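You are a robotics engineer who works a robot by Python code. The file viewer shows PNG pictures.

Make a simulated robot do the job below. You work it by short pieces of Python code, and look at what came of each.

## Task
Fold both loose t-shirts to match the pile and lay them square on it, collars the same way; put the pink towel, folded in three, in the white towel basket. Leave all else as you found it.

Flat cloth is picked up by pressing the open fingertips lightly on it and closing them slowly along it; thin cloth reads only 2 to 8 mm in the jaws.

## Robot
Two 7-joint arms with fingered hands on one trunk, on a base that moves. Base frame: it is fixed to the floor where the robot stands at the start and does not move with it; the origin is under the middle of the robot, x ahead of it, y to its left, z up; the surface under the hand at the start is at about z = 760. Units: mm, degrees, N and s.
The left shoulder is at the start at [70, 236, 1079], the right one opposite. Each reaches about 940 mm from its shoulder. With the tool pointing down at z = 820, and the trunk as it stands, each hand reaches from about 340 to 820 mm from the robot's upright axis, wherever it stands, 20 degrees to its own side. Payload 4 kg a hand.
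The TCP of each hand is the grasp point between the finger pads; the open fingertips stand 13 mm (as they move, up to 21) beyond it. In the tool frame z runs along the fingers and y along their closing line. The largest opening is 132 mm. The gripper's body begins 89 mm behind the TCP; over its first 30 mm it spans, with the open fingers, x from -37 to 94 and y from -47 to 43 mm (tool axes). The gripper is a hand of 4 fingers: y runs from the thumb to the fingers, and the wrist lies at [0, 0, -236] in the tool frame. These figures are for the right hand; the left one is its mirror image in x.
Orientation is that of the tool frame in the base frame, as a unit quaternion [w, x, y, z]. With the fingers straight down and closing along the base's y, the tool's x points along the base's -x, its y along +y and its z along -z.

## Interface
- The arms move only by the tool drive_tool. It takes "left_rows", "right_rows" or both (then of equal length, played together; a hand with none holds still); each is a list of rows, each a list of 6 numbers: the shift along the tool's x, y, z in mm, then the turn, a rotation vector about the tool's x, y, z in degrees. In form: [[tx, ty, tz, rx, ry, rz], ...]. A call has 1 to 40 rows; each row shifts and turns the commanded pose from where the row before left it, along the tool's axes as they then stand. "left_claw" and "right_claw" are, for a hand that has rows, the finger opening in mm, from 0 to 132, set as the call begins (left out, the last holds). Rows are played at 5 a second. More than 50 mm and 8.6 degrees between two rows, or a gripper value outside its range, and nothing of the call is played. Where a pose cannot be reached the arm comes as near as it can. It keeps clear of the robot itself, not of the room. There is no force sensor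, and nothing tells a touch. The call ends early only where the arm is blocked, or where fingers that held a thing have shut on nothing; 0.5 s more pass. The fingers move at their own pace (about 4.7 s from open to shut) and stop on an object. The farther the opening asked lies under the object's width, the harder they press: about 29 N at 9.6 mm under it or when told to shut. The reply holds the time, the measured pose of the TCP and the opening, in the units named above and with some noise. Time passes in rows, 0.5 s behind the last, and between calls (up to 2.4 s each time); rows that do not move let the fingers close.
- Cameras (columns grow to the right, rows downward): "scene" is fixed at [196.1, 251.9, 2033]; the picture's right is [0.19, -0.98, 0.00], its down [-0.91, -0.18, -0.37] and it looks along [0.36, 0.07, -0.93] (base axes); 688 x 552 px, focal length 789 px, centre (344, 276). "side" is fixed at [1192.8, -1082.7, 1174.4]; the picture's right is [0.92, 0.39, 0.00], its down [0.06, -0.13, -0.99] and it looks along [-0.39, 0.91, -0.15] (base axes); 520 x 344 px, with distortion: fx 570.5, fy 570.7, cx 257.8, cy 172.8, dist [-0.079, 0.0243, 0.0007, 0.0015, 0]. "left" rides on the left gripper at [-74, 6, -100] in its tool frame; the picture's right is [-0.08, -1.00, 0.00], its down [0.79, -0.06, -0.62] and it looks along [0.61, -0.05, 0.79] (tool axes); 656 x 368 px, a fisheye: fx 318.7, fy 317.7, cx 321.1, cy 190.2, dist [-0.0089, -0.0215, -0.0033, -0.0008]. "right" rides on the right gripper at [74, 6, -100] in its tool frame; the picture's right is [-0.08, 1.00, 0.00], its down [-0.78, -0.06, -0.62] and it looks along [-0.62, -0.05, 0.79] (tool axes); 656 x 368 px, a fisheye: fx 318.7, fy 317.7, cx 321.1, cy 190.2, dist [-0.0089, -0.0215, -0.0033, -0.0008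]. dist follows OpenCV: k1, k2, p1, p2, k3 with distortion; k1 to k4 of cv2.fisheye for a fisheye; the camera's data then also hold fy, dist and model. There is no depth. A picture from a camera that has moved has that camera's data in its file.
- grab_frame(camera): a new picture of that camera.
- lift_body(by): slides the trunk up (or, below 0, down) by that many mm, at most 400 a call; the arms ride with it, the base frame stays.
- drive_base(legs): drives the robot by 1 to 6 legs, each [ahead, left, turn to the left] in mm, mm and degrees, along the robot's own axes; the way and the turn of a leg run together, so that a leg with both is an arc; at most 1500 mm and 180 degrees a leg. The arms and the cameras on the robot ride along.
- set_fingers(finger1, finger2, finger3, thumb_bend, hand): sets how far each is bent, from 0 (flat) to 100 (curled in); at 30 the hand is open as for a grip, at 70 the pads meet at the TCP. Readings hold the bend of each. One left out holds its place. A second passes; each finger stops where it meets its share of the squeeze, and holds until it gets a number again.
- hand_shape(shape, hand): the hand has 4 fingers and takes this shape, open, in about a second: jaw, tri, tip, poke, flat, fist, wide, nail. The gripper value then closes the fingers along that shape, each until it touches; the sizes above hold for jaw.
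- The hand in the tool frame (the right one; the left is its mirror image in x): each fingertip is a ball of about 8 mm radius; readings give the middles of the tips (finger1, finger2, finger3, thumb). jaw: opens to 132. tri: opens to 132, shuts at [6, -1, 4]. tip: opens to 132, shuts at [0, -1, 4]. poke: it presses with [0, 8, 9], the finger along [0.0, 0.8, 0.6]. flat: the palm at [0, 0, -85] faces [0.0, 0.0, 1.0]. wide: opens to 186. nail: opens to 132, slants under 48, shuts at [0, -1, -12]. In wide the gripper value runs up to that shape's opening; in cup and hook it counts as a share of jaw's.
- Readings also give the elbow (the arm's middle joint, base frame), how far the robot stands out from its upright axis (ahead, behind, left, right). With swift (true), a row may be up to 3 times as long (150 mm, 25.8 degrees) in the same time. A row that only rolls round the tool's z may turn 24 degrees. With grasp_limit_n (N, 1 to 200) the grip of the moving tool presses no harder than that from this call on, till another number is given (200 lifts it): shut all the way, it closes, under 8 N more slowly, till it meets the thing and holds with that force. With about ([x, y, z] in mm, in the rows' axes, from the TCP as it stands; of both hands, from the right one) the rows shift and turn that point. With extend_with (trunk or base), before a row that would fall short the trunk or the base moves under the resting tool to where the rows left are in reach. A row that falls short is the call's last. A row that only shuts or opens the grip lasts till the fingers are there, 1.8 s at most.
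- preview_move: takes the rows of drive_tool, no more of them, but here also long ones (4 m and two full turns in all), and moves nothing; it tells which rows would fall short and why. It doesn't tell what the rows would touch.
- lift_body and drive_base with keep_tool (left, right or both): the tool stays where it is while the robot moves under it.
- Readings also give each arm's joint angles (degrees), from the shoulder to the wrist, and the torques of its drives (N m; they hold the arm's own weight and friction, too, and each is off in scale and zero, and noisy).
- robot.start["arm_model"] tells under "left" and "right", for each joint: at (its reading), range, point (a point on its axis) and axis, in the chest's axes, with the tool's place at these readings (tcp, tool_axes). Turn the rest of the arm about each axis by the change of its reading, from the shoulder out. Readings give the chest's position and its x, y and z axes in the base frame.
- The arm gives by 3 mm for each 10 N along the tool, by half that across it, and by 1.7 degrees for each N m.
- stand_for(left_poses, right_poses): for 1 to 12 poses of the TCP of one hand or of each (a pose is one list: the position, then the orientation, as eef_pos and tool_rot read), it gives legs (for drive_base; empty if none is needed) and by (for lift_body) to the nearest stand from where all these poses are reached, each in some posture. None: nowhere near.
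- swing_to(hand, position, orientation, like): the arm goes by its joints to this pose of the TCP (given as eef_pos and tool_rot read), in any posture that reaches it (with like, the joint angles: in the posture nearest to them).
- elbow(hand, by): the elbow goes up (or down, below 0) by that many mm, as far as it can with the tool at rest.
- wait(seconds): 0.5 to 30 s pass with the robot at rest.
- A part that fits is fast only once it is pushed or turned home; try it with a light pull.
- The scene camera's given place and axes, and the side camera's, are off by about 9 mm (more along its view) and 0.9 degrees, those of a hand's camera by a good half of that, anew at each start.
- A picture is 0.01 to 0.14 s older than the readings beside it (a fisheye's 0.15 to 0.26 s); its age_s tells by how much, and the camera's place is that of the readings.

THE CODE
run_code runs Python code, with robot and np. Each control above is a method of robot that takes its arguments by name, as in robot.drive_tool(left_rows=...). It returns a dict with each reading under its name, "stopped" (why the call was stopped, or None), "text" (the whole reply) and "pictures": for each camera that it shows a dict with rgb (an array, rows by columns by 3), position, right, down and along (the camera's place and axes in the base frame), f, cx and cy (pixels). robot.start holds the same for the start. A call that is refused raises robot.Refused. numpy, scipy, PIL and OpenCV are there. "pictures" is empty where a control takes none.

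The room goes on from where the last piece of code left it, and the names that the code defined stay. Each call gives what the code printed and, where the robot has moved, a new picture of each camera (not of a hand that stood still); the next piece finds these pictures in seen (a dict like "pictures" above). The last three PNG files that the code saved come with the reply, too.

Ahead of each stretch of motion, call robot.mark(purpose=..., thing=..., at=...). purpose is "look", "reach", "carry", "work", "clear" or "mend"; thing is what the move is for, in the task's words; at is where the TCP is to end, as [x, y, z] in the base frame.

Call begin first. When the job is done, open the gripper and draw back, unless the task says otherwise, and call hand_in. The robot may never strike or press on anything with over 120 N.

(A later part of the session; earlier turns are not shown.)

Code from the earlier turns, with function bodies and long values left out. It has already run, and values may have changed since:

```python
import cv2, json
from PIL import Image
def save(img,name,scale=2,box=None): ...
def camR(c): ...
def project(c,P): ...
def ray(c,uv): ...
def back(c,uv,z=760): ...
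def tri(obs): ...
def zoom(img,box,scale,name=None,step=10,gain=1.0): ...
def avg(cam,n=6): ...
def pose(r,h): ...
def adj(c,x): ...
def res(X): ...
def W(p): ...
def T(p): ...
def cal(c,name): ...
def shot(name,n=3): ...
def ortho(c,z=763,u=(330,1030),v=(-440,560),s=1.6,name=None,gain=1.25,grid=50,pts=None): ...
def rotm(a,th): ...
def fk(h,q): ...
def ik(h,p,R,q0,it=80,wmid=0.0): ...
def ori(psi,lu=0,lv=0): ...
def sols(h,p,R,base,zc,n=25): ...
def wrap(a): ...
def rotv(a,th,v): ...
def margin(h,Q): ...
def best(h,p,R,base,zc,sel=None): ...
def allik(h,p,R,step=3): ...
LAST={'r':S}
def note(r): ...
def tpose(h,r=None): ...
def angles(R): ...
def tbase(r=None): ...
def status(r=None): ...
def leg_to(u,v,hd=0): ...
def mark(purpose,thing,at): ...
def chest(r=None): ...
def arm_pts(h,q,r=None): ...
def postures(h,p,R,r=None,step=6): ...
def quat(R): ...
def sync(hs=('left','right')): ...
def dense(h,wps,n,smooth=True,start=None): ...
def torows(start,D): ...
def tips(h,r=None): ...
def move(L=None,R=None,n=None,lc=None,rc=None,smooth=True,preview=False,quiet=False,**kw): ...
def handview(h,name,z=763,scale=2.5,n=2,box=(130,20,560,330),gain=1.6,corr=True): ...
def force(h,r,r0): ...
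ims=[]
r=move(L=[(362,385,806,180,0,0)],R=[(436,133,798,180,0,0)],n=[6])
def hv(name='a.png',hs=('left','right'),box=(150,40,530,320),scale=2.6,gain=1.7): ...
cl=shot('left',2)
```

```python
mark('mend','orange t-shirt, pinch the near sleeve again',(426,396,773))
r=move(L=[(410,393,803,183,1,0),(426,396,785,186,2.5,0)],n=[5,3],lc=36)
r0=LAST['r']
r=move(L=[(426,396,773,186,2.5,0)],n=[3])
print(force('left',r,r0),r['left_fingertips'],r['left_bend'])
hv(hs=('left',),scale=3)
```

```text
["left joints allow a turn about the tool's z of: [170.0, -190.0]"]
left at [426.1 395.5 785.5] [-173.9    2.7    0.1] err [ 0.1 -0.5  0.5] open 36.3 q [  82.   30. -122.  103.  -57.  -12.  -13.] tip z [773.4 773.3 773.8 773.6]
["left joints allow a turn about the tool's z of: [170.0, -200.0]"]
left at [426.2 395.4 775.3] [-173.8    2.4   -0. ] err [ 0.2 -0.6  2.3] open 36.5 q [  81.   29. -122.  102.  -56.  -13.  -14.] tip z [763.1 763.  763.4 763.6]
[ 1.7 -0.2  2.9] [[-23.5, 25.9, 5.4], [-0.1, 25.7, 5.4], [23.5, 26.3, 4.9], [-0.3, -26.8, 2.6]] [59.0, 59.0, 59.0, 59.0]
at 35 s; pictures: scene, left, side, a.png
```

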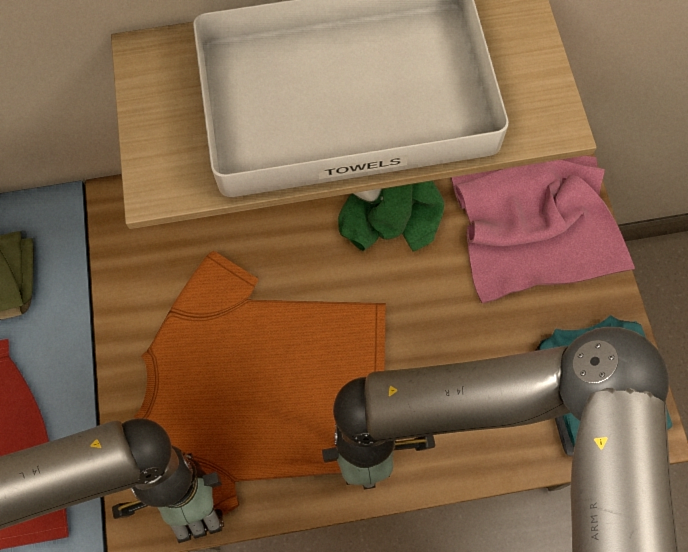

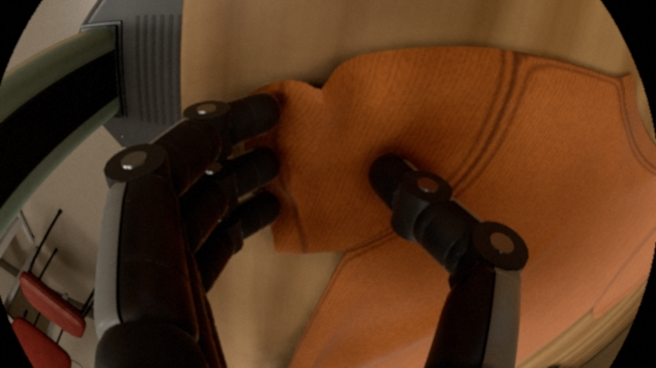

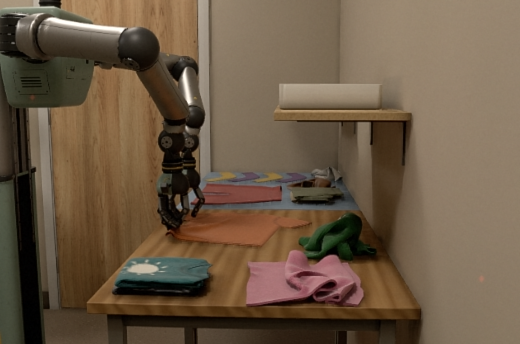

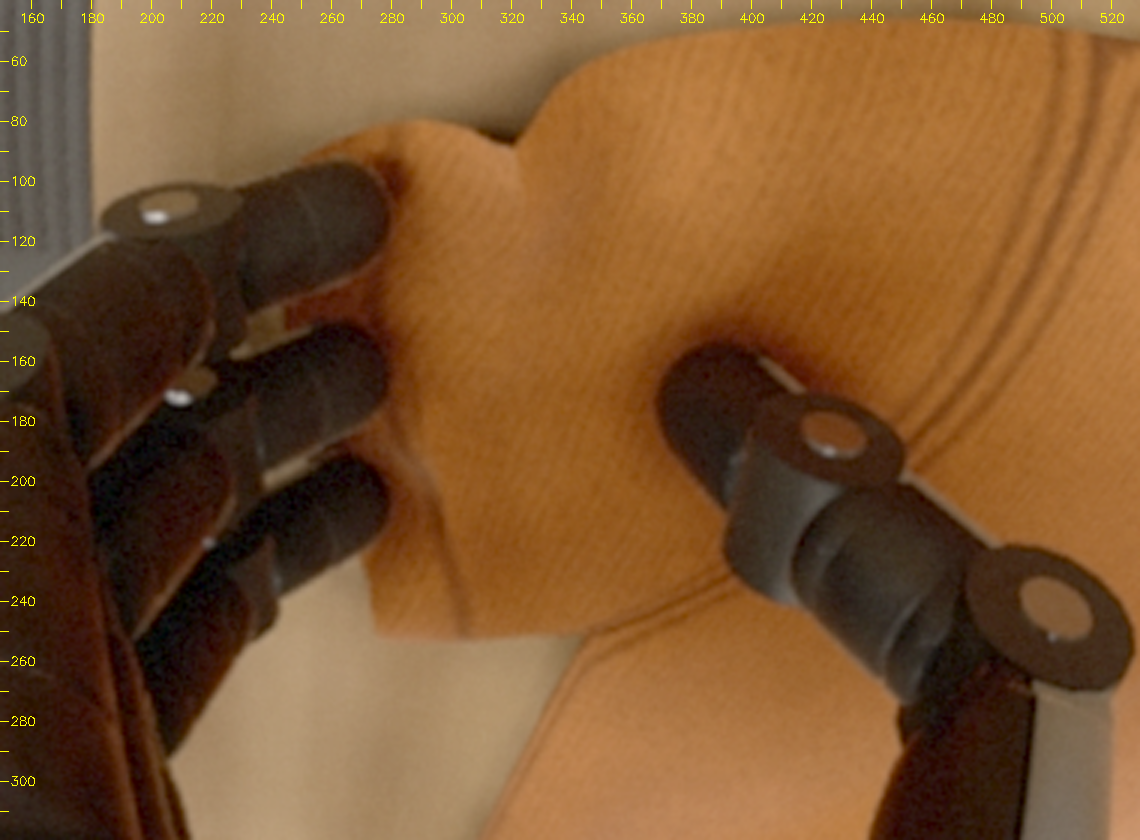

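```python
def fing(h,f1,f2,f3,t):
    r=note(robot.set_fingers(finger1=f1,finger2=f2,finger3=f3,thumb_bend=t,hand=h)); print(h,'open',r[h+'_opening'],r[h+'_bend'],r[h+'_fingertips']); return r
r=fing('left',69,70,69,70); print(force('left',r,r0))
hv(hs=('left',),scale=3)
```

```text
left open 16.0 [69.0, 69.0, 69.0, 70.0] [[-23.8, 9.1, 4.3], [-0.5, 9.8, 5.5], [23.5, 10.2, 5.3], [-0.6, -9.8, 3.7]]
[ 1.1 -0.   5.4]
at 36 s; pictures: scene, left, side, a.png
```

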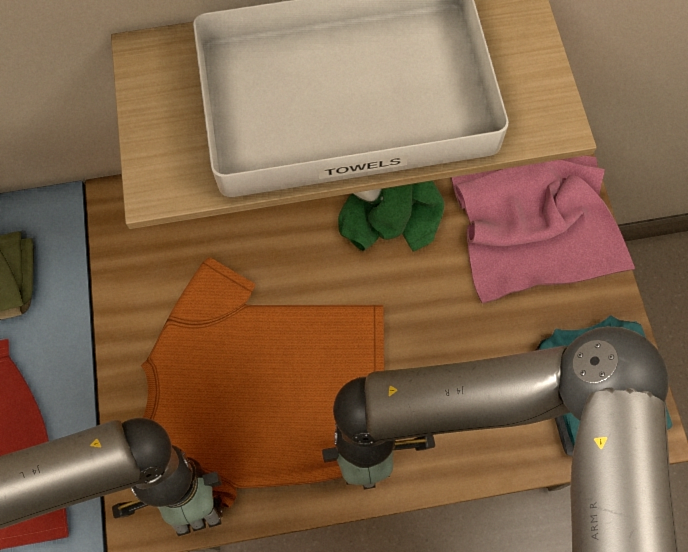

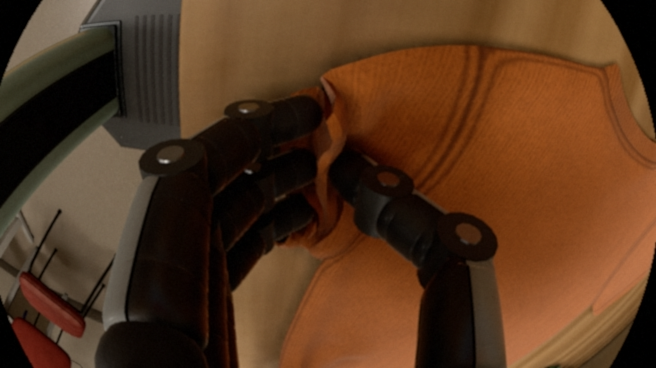

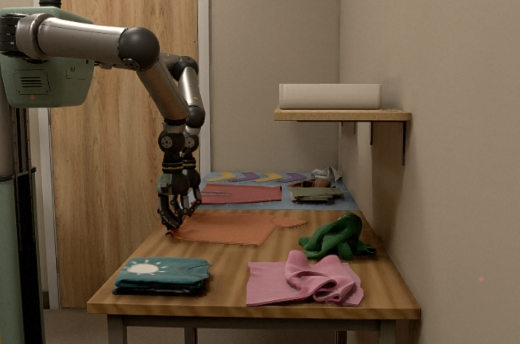

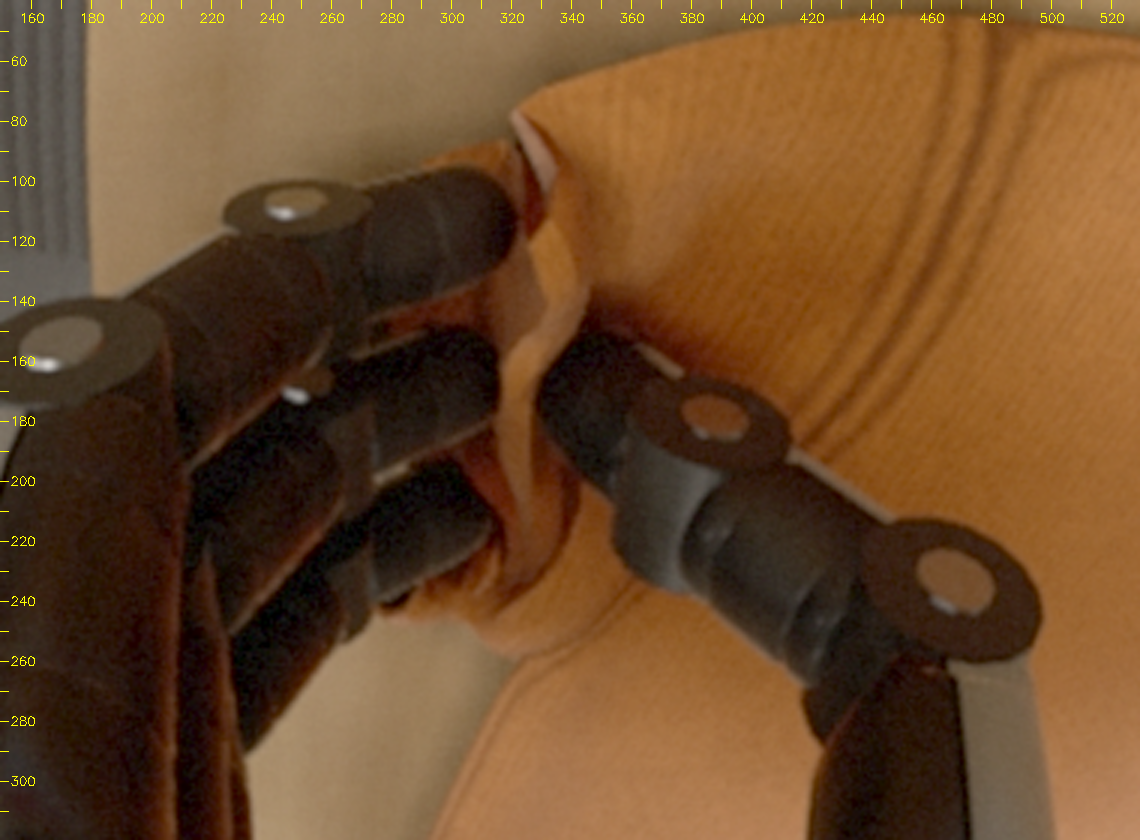

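```python
mark('work','orange t-shirt, draw it out from under the shelf',(315,392,797))
kw=dict(L=[(418,396,788,185,1,0),(370,394,796,182,0,0),(315,392,798,180,0,0)],R=[(435,133,797,180,0,0),(415,130,795,180,0,0),(375,126,793,180,0,0)],n=[3,5,6])
move(**kw,preview=True)
r=move(**kw)
for h in ['left','right']: print(h,r[h+'_fingertips'],r[h+'_bend'])
ortho(shot('scene',1),z=763,u=(300,900),v=(20,560),s=1.6,name='c.png')
```

```text
left rows 14 max step 11.5 0.7
right rows 14 max step 7.9 0.0
every row is in reach
["left joints allow a turn about the tool's z of: [170.0, -180.0]", "right joints allow a turn about the tool's z of: [180.0, -170.0]"]
left at [315.1 391.4 798.9] [-179.5    0.1    0.2] err [ 0.1 -0.6  0.9] open 15.8 q [  80.   32. -125.  123.  -59.  -29.   -3.] tip z [786.5 785.4 785.7 787.2]
right at [373.6 126.2 793.9] [-179.9    0.1    0.1] err [-1.4  0.2  0.9] open 0.0 q [  84.   23. -126.  112.  -56.  -19.   -5.] tip z [787.8 775.9 787.6 787.2]
left [[-23.8, 9.1, 4.3], [-0.5, 9.8, 5.5], [23.5, 10.2, 5.3], [-0.4, -10.7, 3.7]] [69.0, 69.0, 69.0, 70.0]
right [[23.2, -15.1, -1.9], [-0.6, 15.5, 10.0], [-22.8, -13.1, -1.7], [-0.2, 2.6, -1.3]] [80.0, 64.0, 80.0, 85.0]
at 39 s; pictures: scene, right, left, side, c.png
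```

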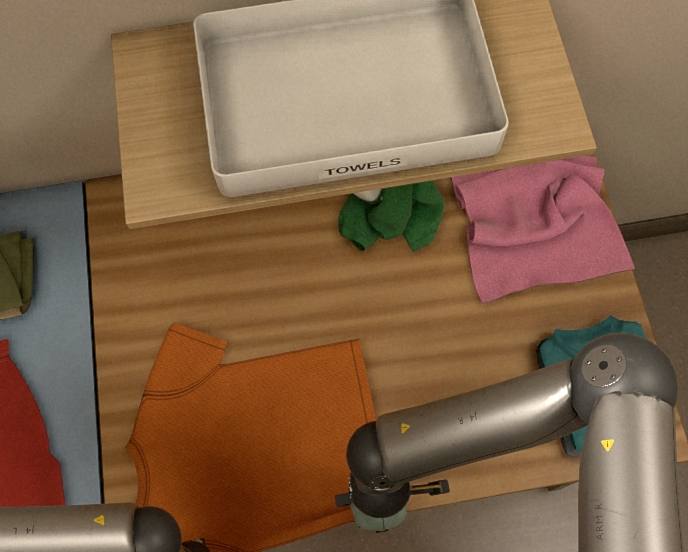

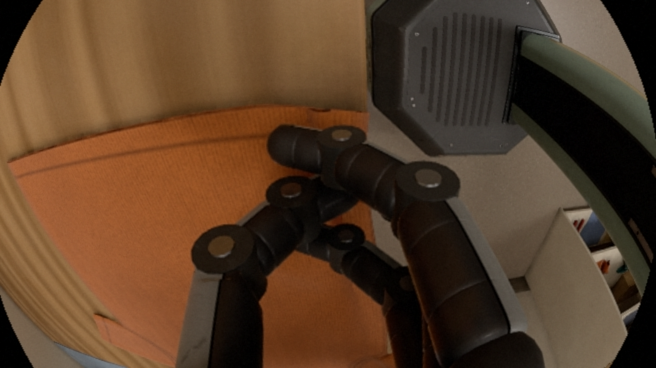

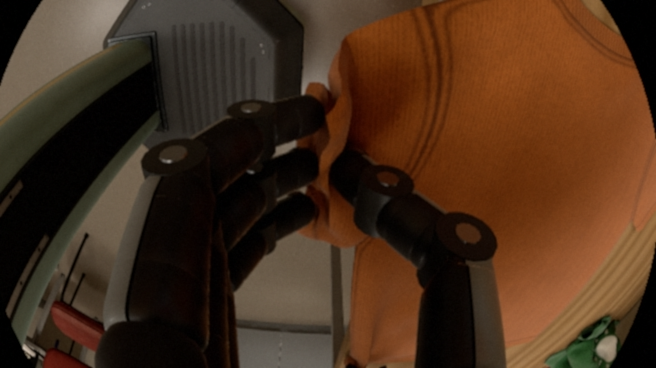

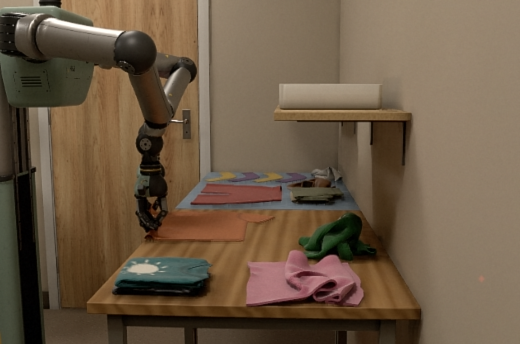

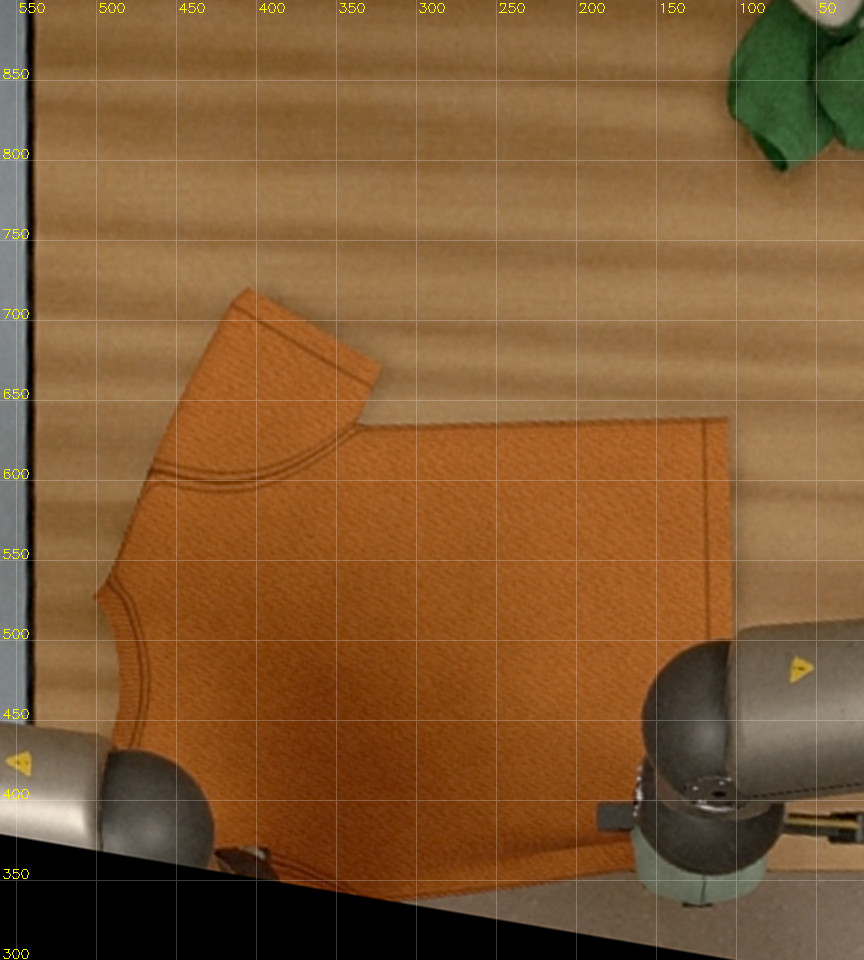

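```python
def arc(c,rad,phi,v,psi,lean,sgn=1,z0=769):
    return [(c-sgn*r_*np.cos(np.radians(f)),vv,z0+r_*np.sin(np.radians(f)),psi,l,0) for r_,f,vv,l in zip(rad,phi,v,lean)]
lean=[3,9,16,23,28,30]
Lw=arc(396,[84,82,80,79,80,82],[45,70,95,120,145,166],[392]*6,180,lean)
Rw=arc(401,[37,38,39,39,39,39],[52,72,95,118,138,153],[126]*6,180,lean)
print(np.array(Lw),np.array(Rw))
mark('work','orange t-shirt, fold the near side in',Lw[-1][:3])
kw=dict(L=Lw,R=Rw,n=[3,3,3,3,3,3])
move(**kw,preview=True)
```

```text
[[336.6 392.  828.4 180.    3.    0. ]
 [368.  392.  846.1 180.    9.    0. ]
 [403.  392.  848.7 180.   16.    0. ]
 [435.5 392.  837.4 180.   23.    0. ]
 [461.5 392.  814.9 180.   28.    0. ]
 [475.6 392.  788.8 180.   30.    0. ]] [[378.2 126.  798.2 180.    3.    0. ]
 [389.3 126.  805.1 180.    9.    0. ]
 [404.4 126.  807.9 180.   16.    0. ]
 [419.3 126.  803.4 180.   23.    0. ]
 [430.  126.  795.1 180.   28.    0. ]
 [435.7 126.  786.7 180.   30.    0. ]]
left rows 18 max step 13.2 2.4
right rows 18 max step 5.4 2.4
every row is in reach
at 39 s; pictures: scene, side
```

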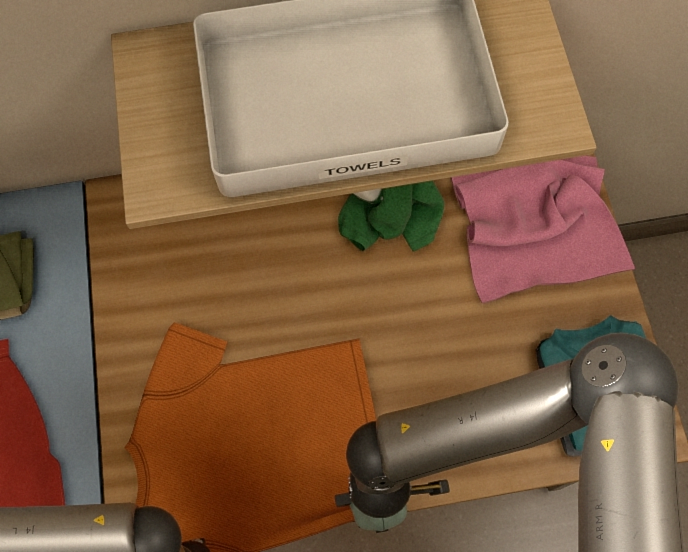

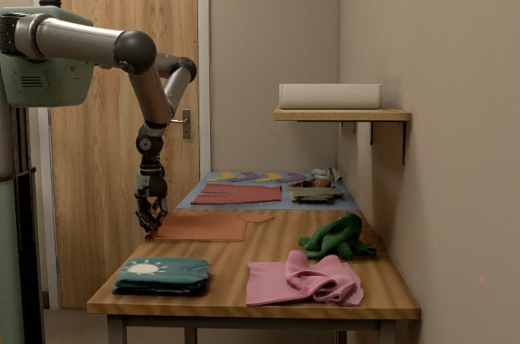

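```python
r=move(**kw)
for h in ['left','right']: print(h,r[h+'_fingertips'],r[h+'_bend'])
zoom(avg('side',2)['rgb'],(110,180,310,270),8,'b.png',gain=1.6)
ortho(shot('scene',1),z=765,u=(300,750),v=(20,560),s=2,name='c.png')
```

```text
["left joints allow a turn about the tool's z of: [140.0, -220.0]", "right joints allow a turn about the tool's z of: [210.0, -150.0]"]
left at [476.2 391.6 789.3] [-179.7   30.1    0.1] err [ 0.7 -0.4  0.5] open 15.6 q [  80.    8. -130.   55.  -70.   37.  -42.] tip z [782.2 781.5 781.8 772.4]
right at [435.4 126.8 788.1] [-179.9   29.9    0.2] err [-0.4  0.8  1.4] open 0.0 q [  81.    9. -128.   68.  -65.   32.  -31.] tip z [774.3 779.2 775.7 782.5]
left [[-23.8, 9.1, 4.3], [-0.5, 9.8, 5.5], [23.5, 10.2, 5.3], [0.3, -10.4, 4.3]] [69.0, 69.0, 69.0, 70.0]
right [[23.2, -15.1, -1.9], [-0.6, 15.5, 10.0], [-22.8, -13.4, -2.7], [-0.2, 2.6, -1.3]] [80.0, 64.0, 80.0, 86.0]
at 43 s; pictures: scene, right, left, side, b.png, c.png
```

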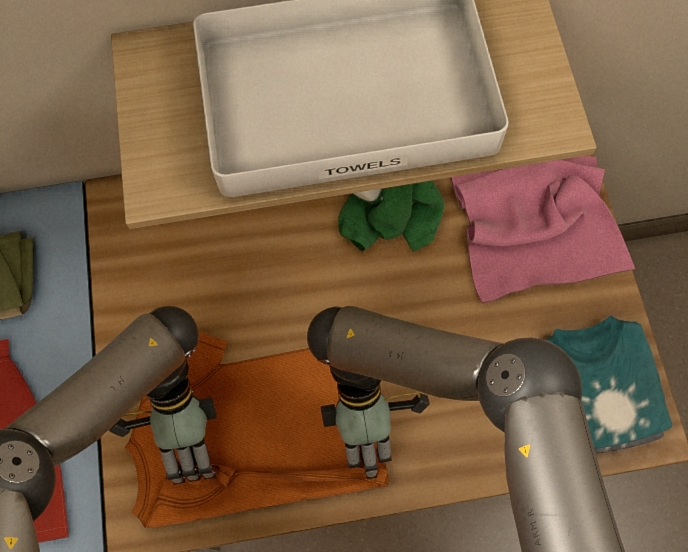

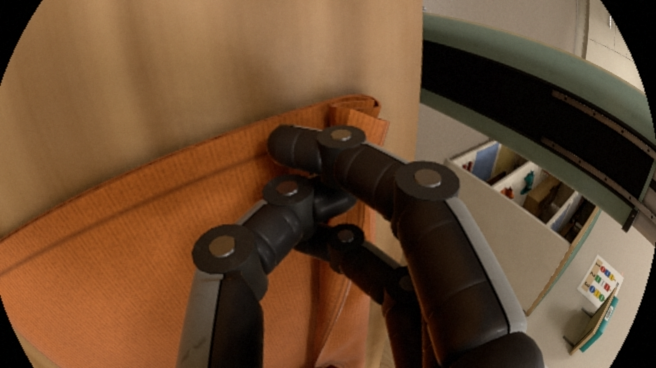

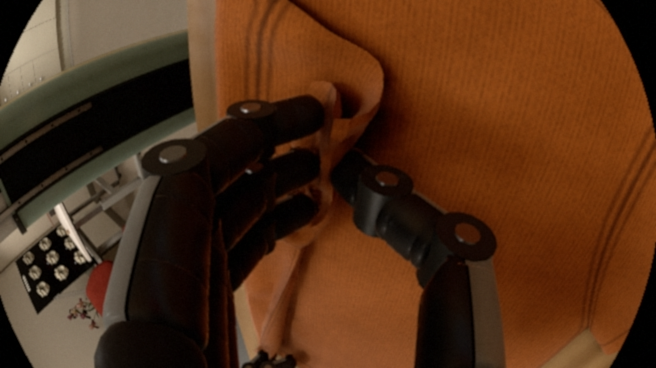

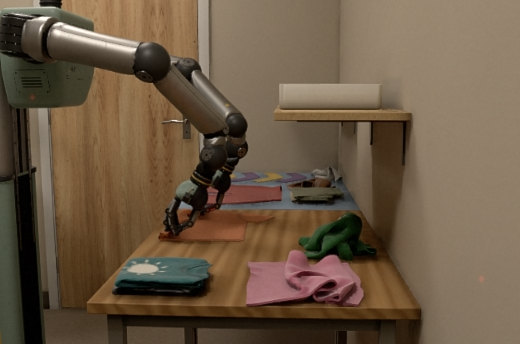

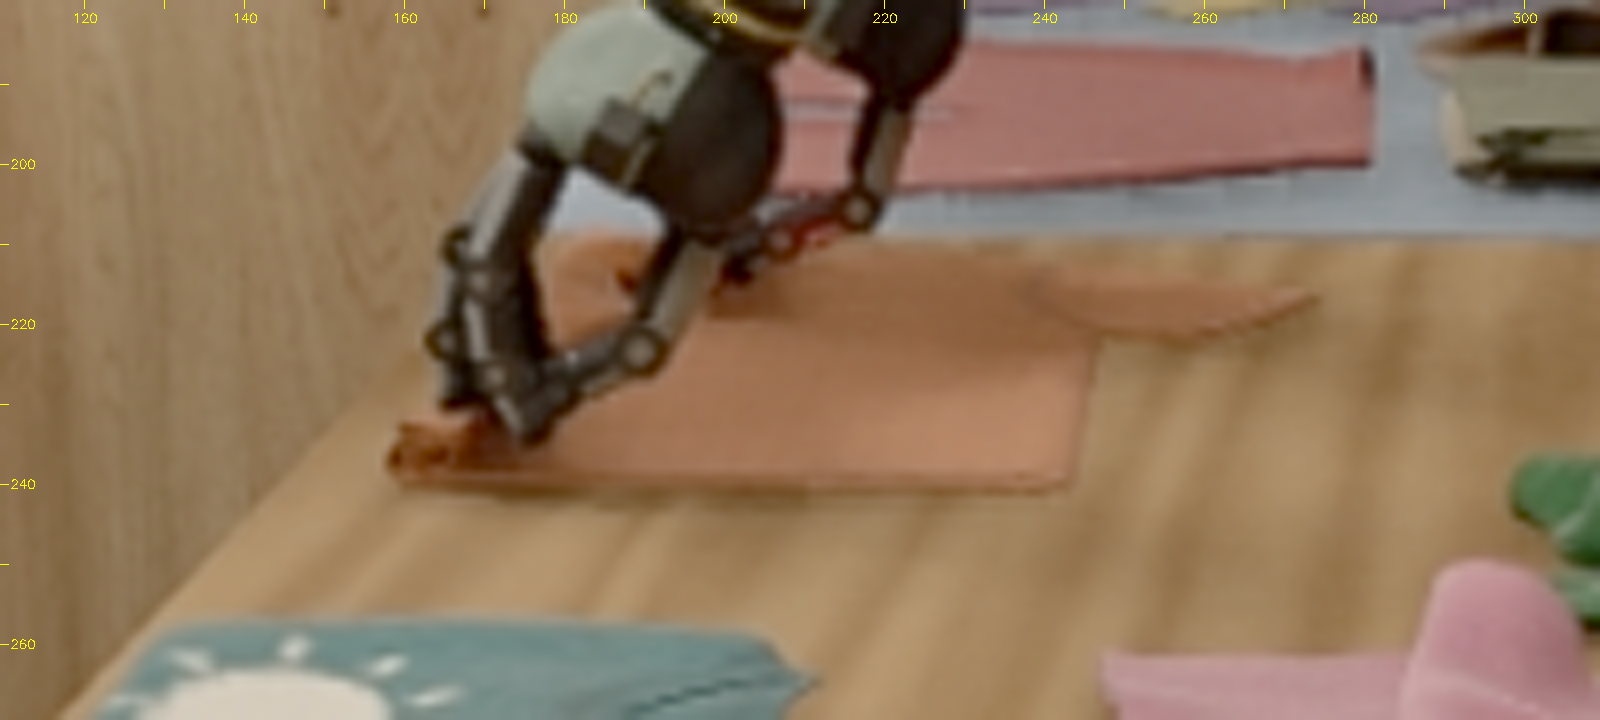

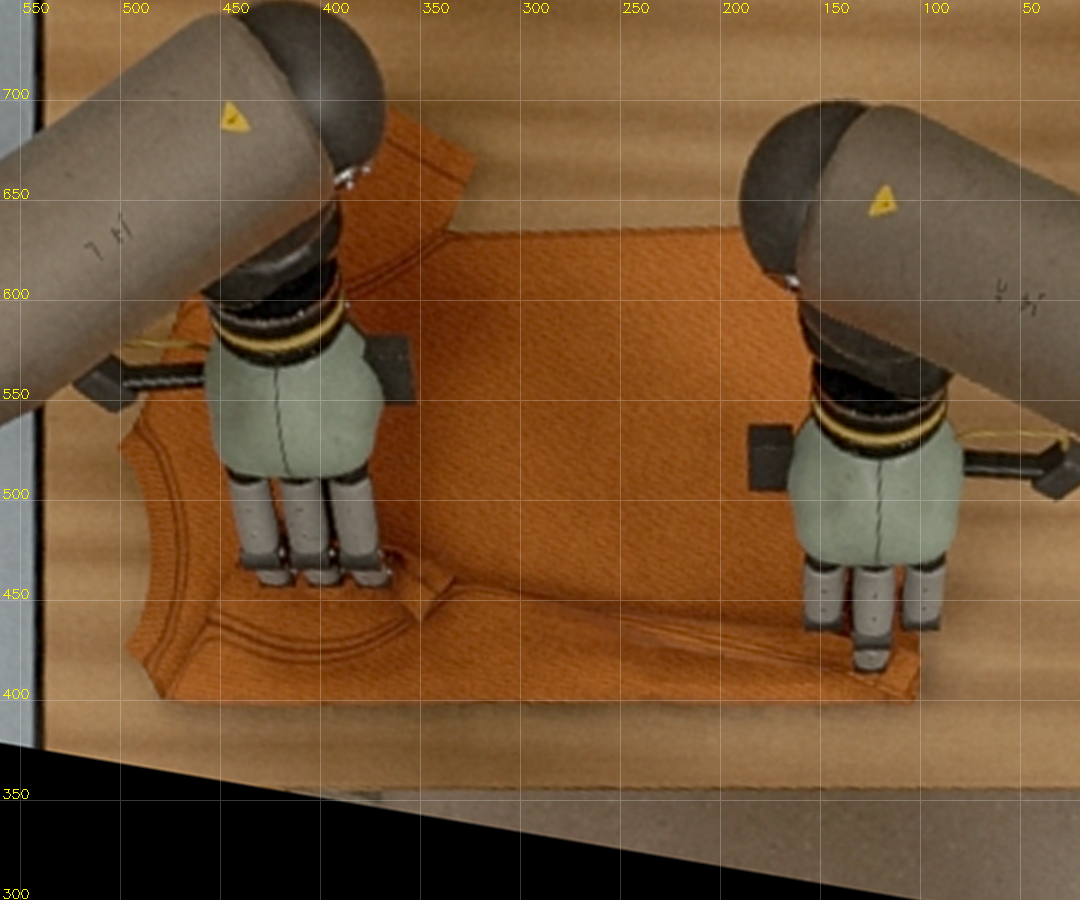

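```python
r=move(L=[(468,392,790,180,38,0)],R=[(441,126,789,180,38,0)],n=[3],quiet=True)
mark('clear','orange t-shirt, let go of the near flap',(450,126,795))
r=move(L=[(473,392,795,180,38,0)],R=[(447,126,794,180,38,0)],n=[5],lc=20,rc=20)
for h in ['left','right']: print(h,r[h+'_fingertips'],r[h+'_bend'])
zoom(avg('side',2)['rgb'],(110,180,310,270),8,'b.png',gain=1.6)
ortho(shot('scene',1),z=765,u=(350,650),v=(60,540),s=3,name='c.png')
```

```text
["left joints allow a turn about the tool's z of: [120.0, -230.0]", "right joints allow a turn about the tool's z of: [220.0, -140.0]"]
["left joints allow a turn about the tool's z of: [120.0, -230.0]", "right joints allow a turn about the tool's z of: [220.0, -140.0]"]
left at [470.9 391.1 794.4] [-179.7   38.1    0.4] err [-2.1 -0.9 -0.6] open 20.5 q [  77.   -3. -145.   39.  -73.   59.  -52.] tip z [793.9 794.1 794.3 772.8]
right at [445.4 127.1 794.4] [-179.8   37.9    0. ] err [-1.6  1.1  0.4] open 21.3 q [  79.   -1. -138.   50.  -70.   51.  -42.] tip z [790.9 792.9 793.5 771.6]
left [[-23.0, 18.4, 4.8], [-0.3, 18.6, 4.8], [22.5, 18.1, 4.3], [0.7, -18.8, 2.5]] [64.0, 64.0, 64.0, 64.0]
right [[22.9, 17.4, 7.8], [-0.2, 17.2, 5.2], [-23.7, 17.6, 4.8], [-0.2, -20.2, 3.0]] [64.0, 64.0, 64.0, 63.0]
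at 47 s; pictures: scene, right, left, side, b.png, c.png
```

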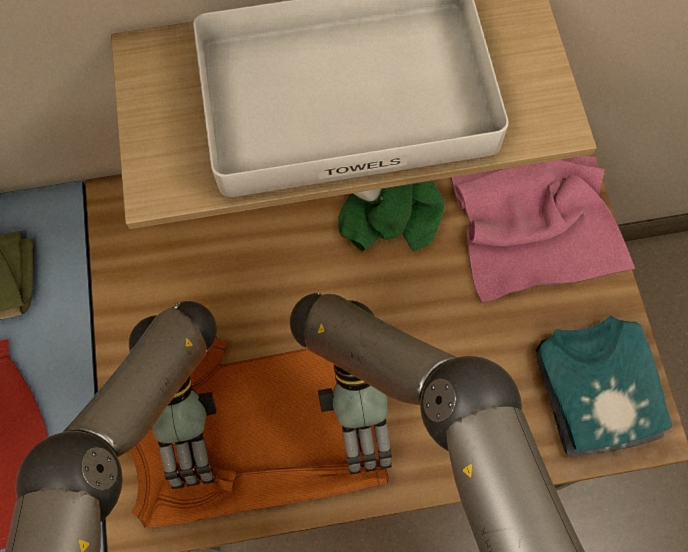

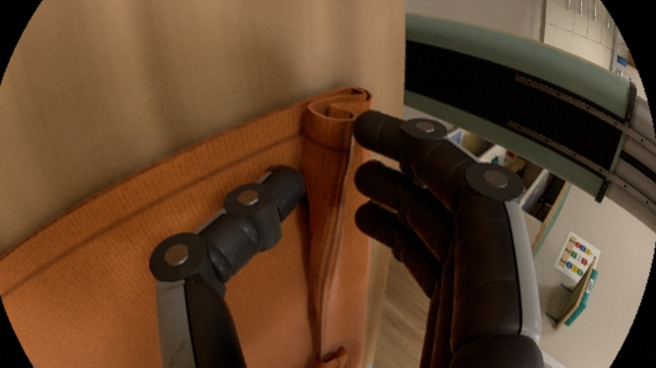

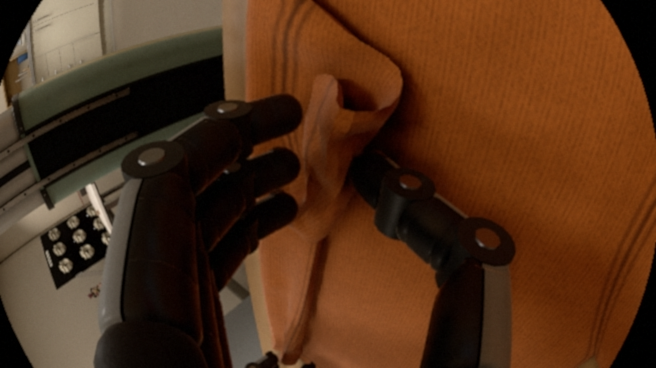

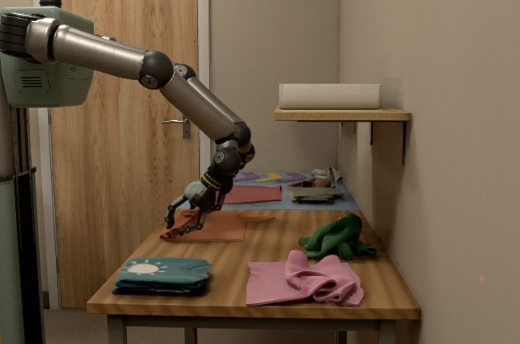

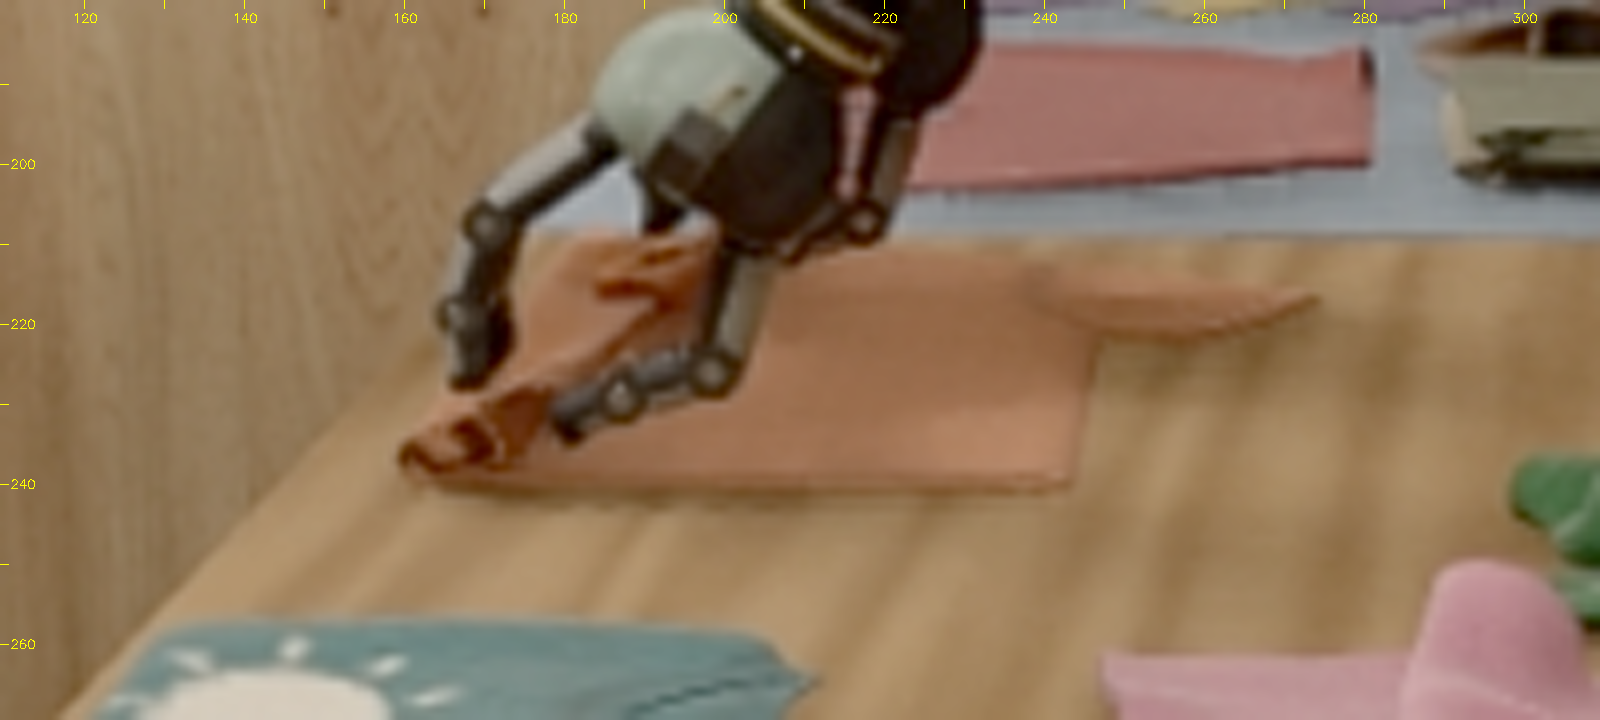

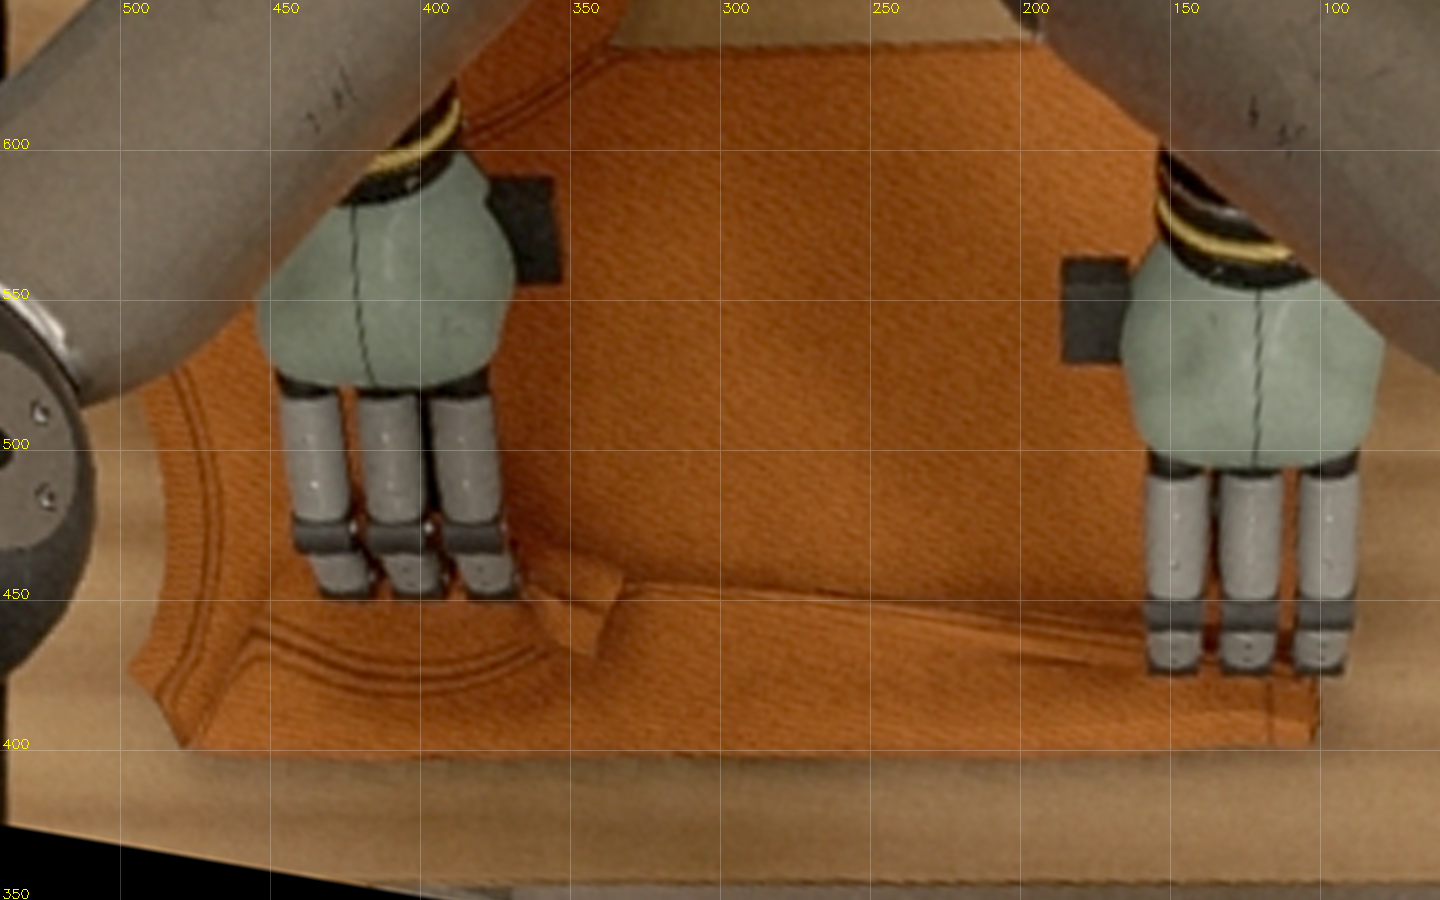

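```python
cr=shot('right',3); cl=shot('left',3)
zoom(cr['rgb'],(250,60,420,368),4.5,'a.png',gain=1.8)
zoom(cl['rgb'],(220,0,430,368),4,'b.png',gain=2.0)
sdn=shot('side',4); im=zoom(sdn['rgb'],(150,200,215,245),22,None,step=5,gain=1.7)
for u in range(400,461,10):
    for z in (760,770,780,790):
        q=(project(sdn,W((u,102,z)))-(150,200)+.5)*22; cv2.circle(im,tuple(q.astype(int)),2,(0,255,255),-1)
Image.fromarray(im).save('c.png')
```

```text
at 47 s; pictures: a.png, b.png, c.png
```

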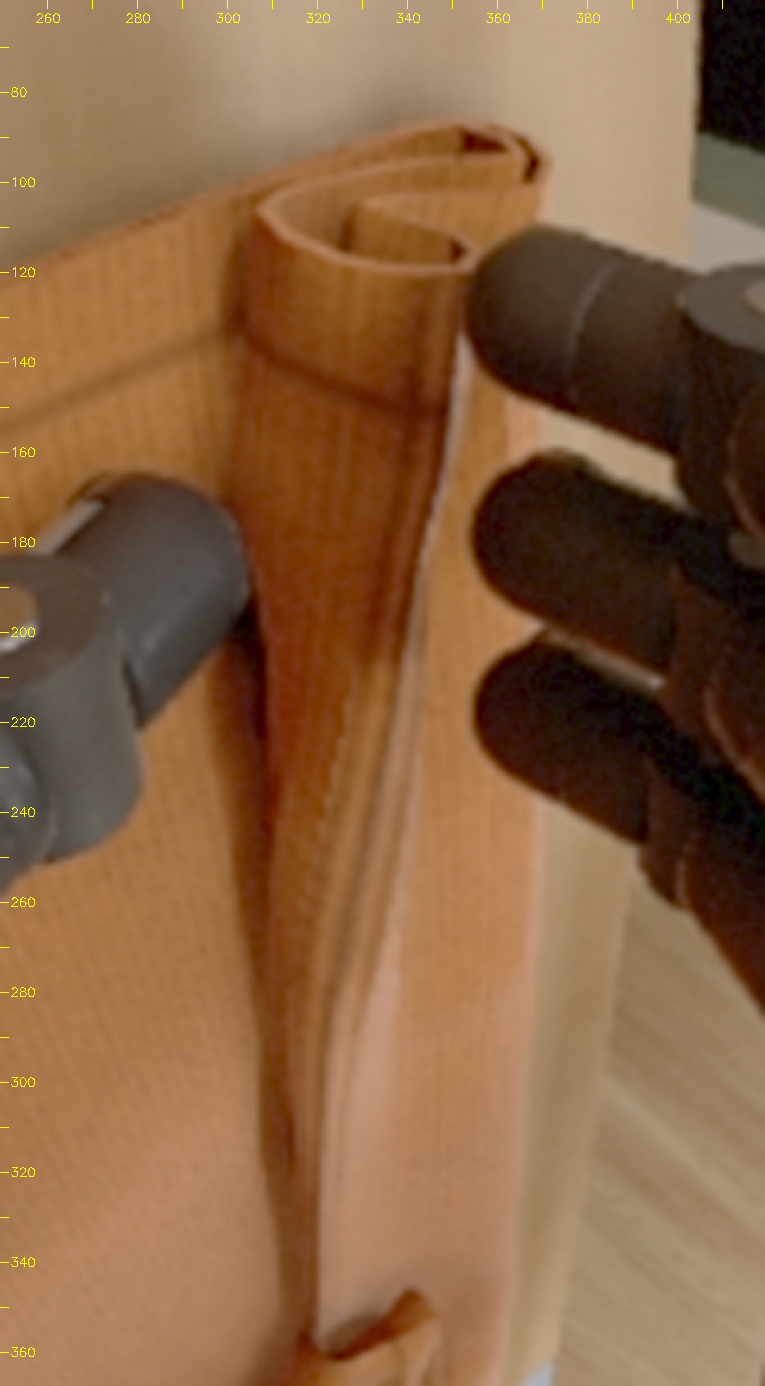

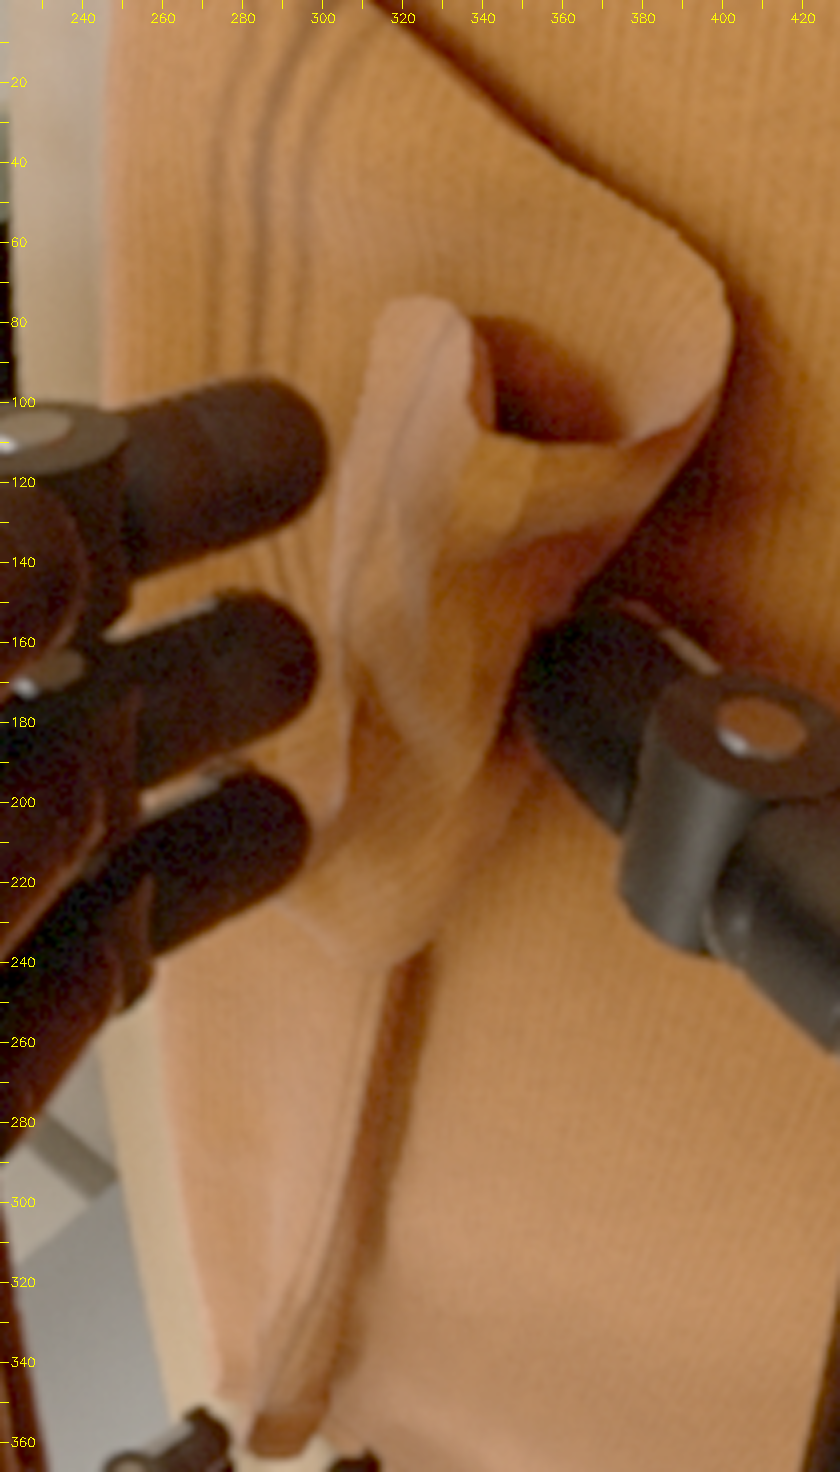

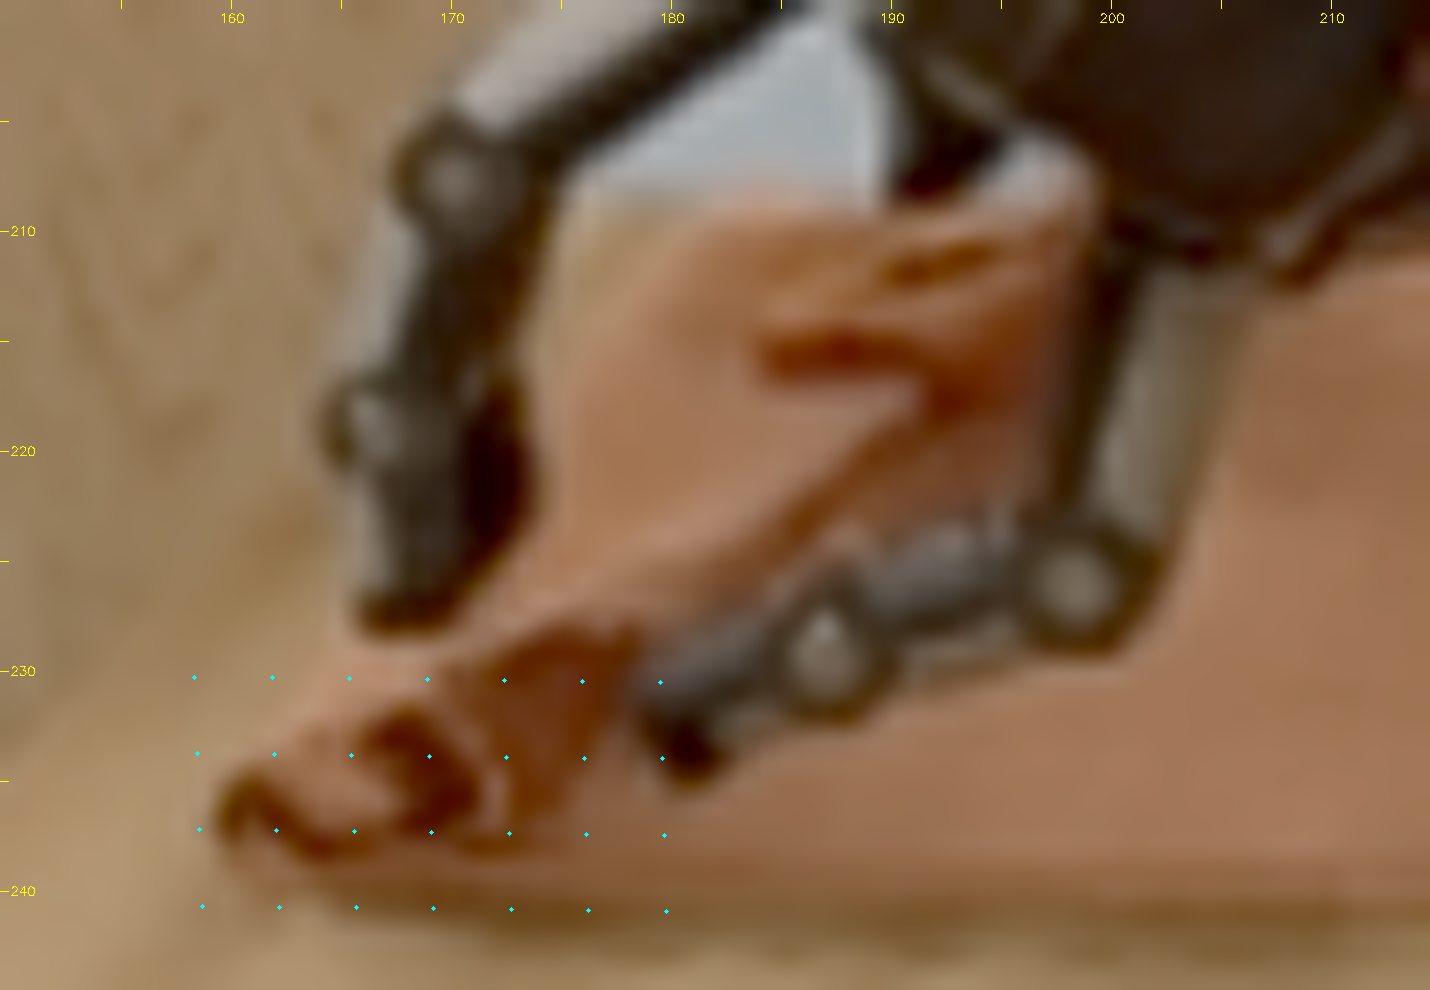

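```python
def at_tip(P,ang,off):
    return tuple(np.array(P,float)-ori(*ang)@np.array(off,float))+tuple(ang)
mark('work','orange t-shirt, stroke the near flap flat',(470,126,800))
kw=dict(L=[at_tip((446,392,806),(180,15,0),(0,32,5)),at_tip((434,390,803),(180,-2,0),(0,48,5))],
        R=[at_tip((419,130,804),(180,15,0),(0,32,5)),at_tip((408,132,799),(180,-2,0),(0,48,5))],n=[5,6])
r=move(**kw,lc=80,rc=80)
for h in ['left','right']: print(h,r[h+'_fingertips'],tips(h))
```

```text
["left joints allow a turn about the tool's z of: [160.0, -200.0]", "right joints allow a turn about the tool's z of: [190.0, -170.0]"]
left at [479.3 389.2 809.7] [-179.8   -1.9    0.3] err [-2.5 -0.8  0. ] open 78.8 q [  85.   29. -120.  100.  -57.  -12.  -20.] tip z [795.2 795.2 795.3 799.5]
right at [454.5 132.8 806.4] [-179.9   -1.9   -0.2] err [-1.3  0.8  0.7] open 79.0 q [  86.   22. -123.  102.  -56.  -12.  -12.] tip z [791.5 791.6 791.8 796.3]
left [[-22.8, 48.5, 4.7], [0.3, 47.4, 4.9], [22.8, 47.7, 4.9], [0.1, -49.0, 3.8]] [[430.9 411.8 803.2]
 [432.1 388.7 803.2]
 [431.9 366.2 803.3]
 [528.4 389.3 807.5]]
right [[23.7, 48.0, 5.2], [-0.1, 48.2, 5.2], [-22.1, 49.0, 5.0], [-0.1, -50.1, 3.8]] [[406.7 109.1 799.5]
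 [406.5 132.8 799.6]
 [405.6 154.8 799.8]
 [504.7 133.1 804.3]]
at 50 s; pictures: scene, right, left, side
```

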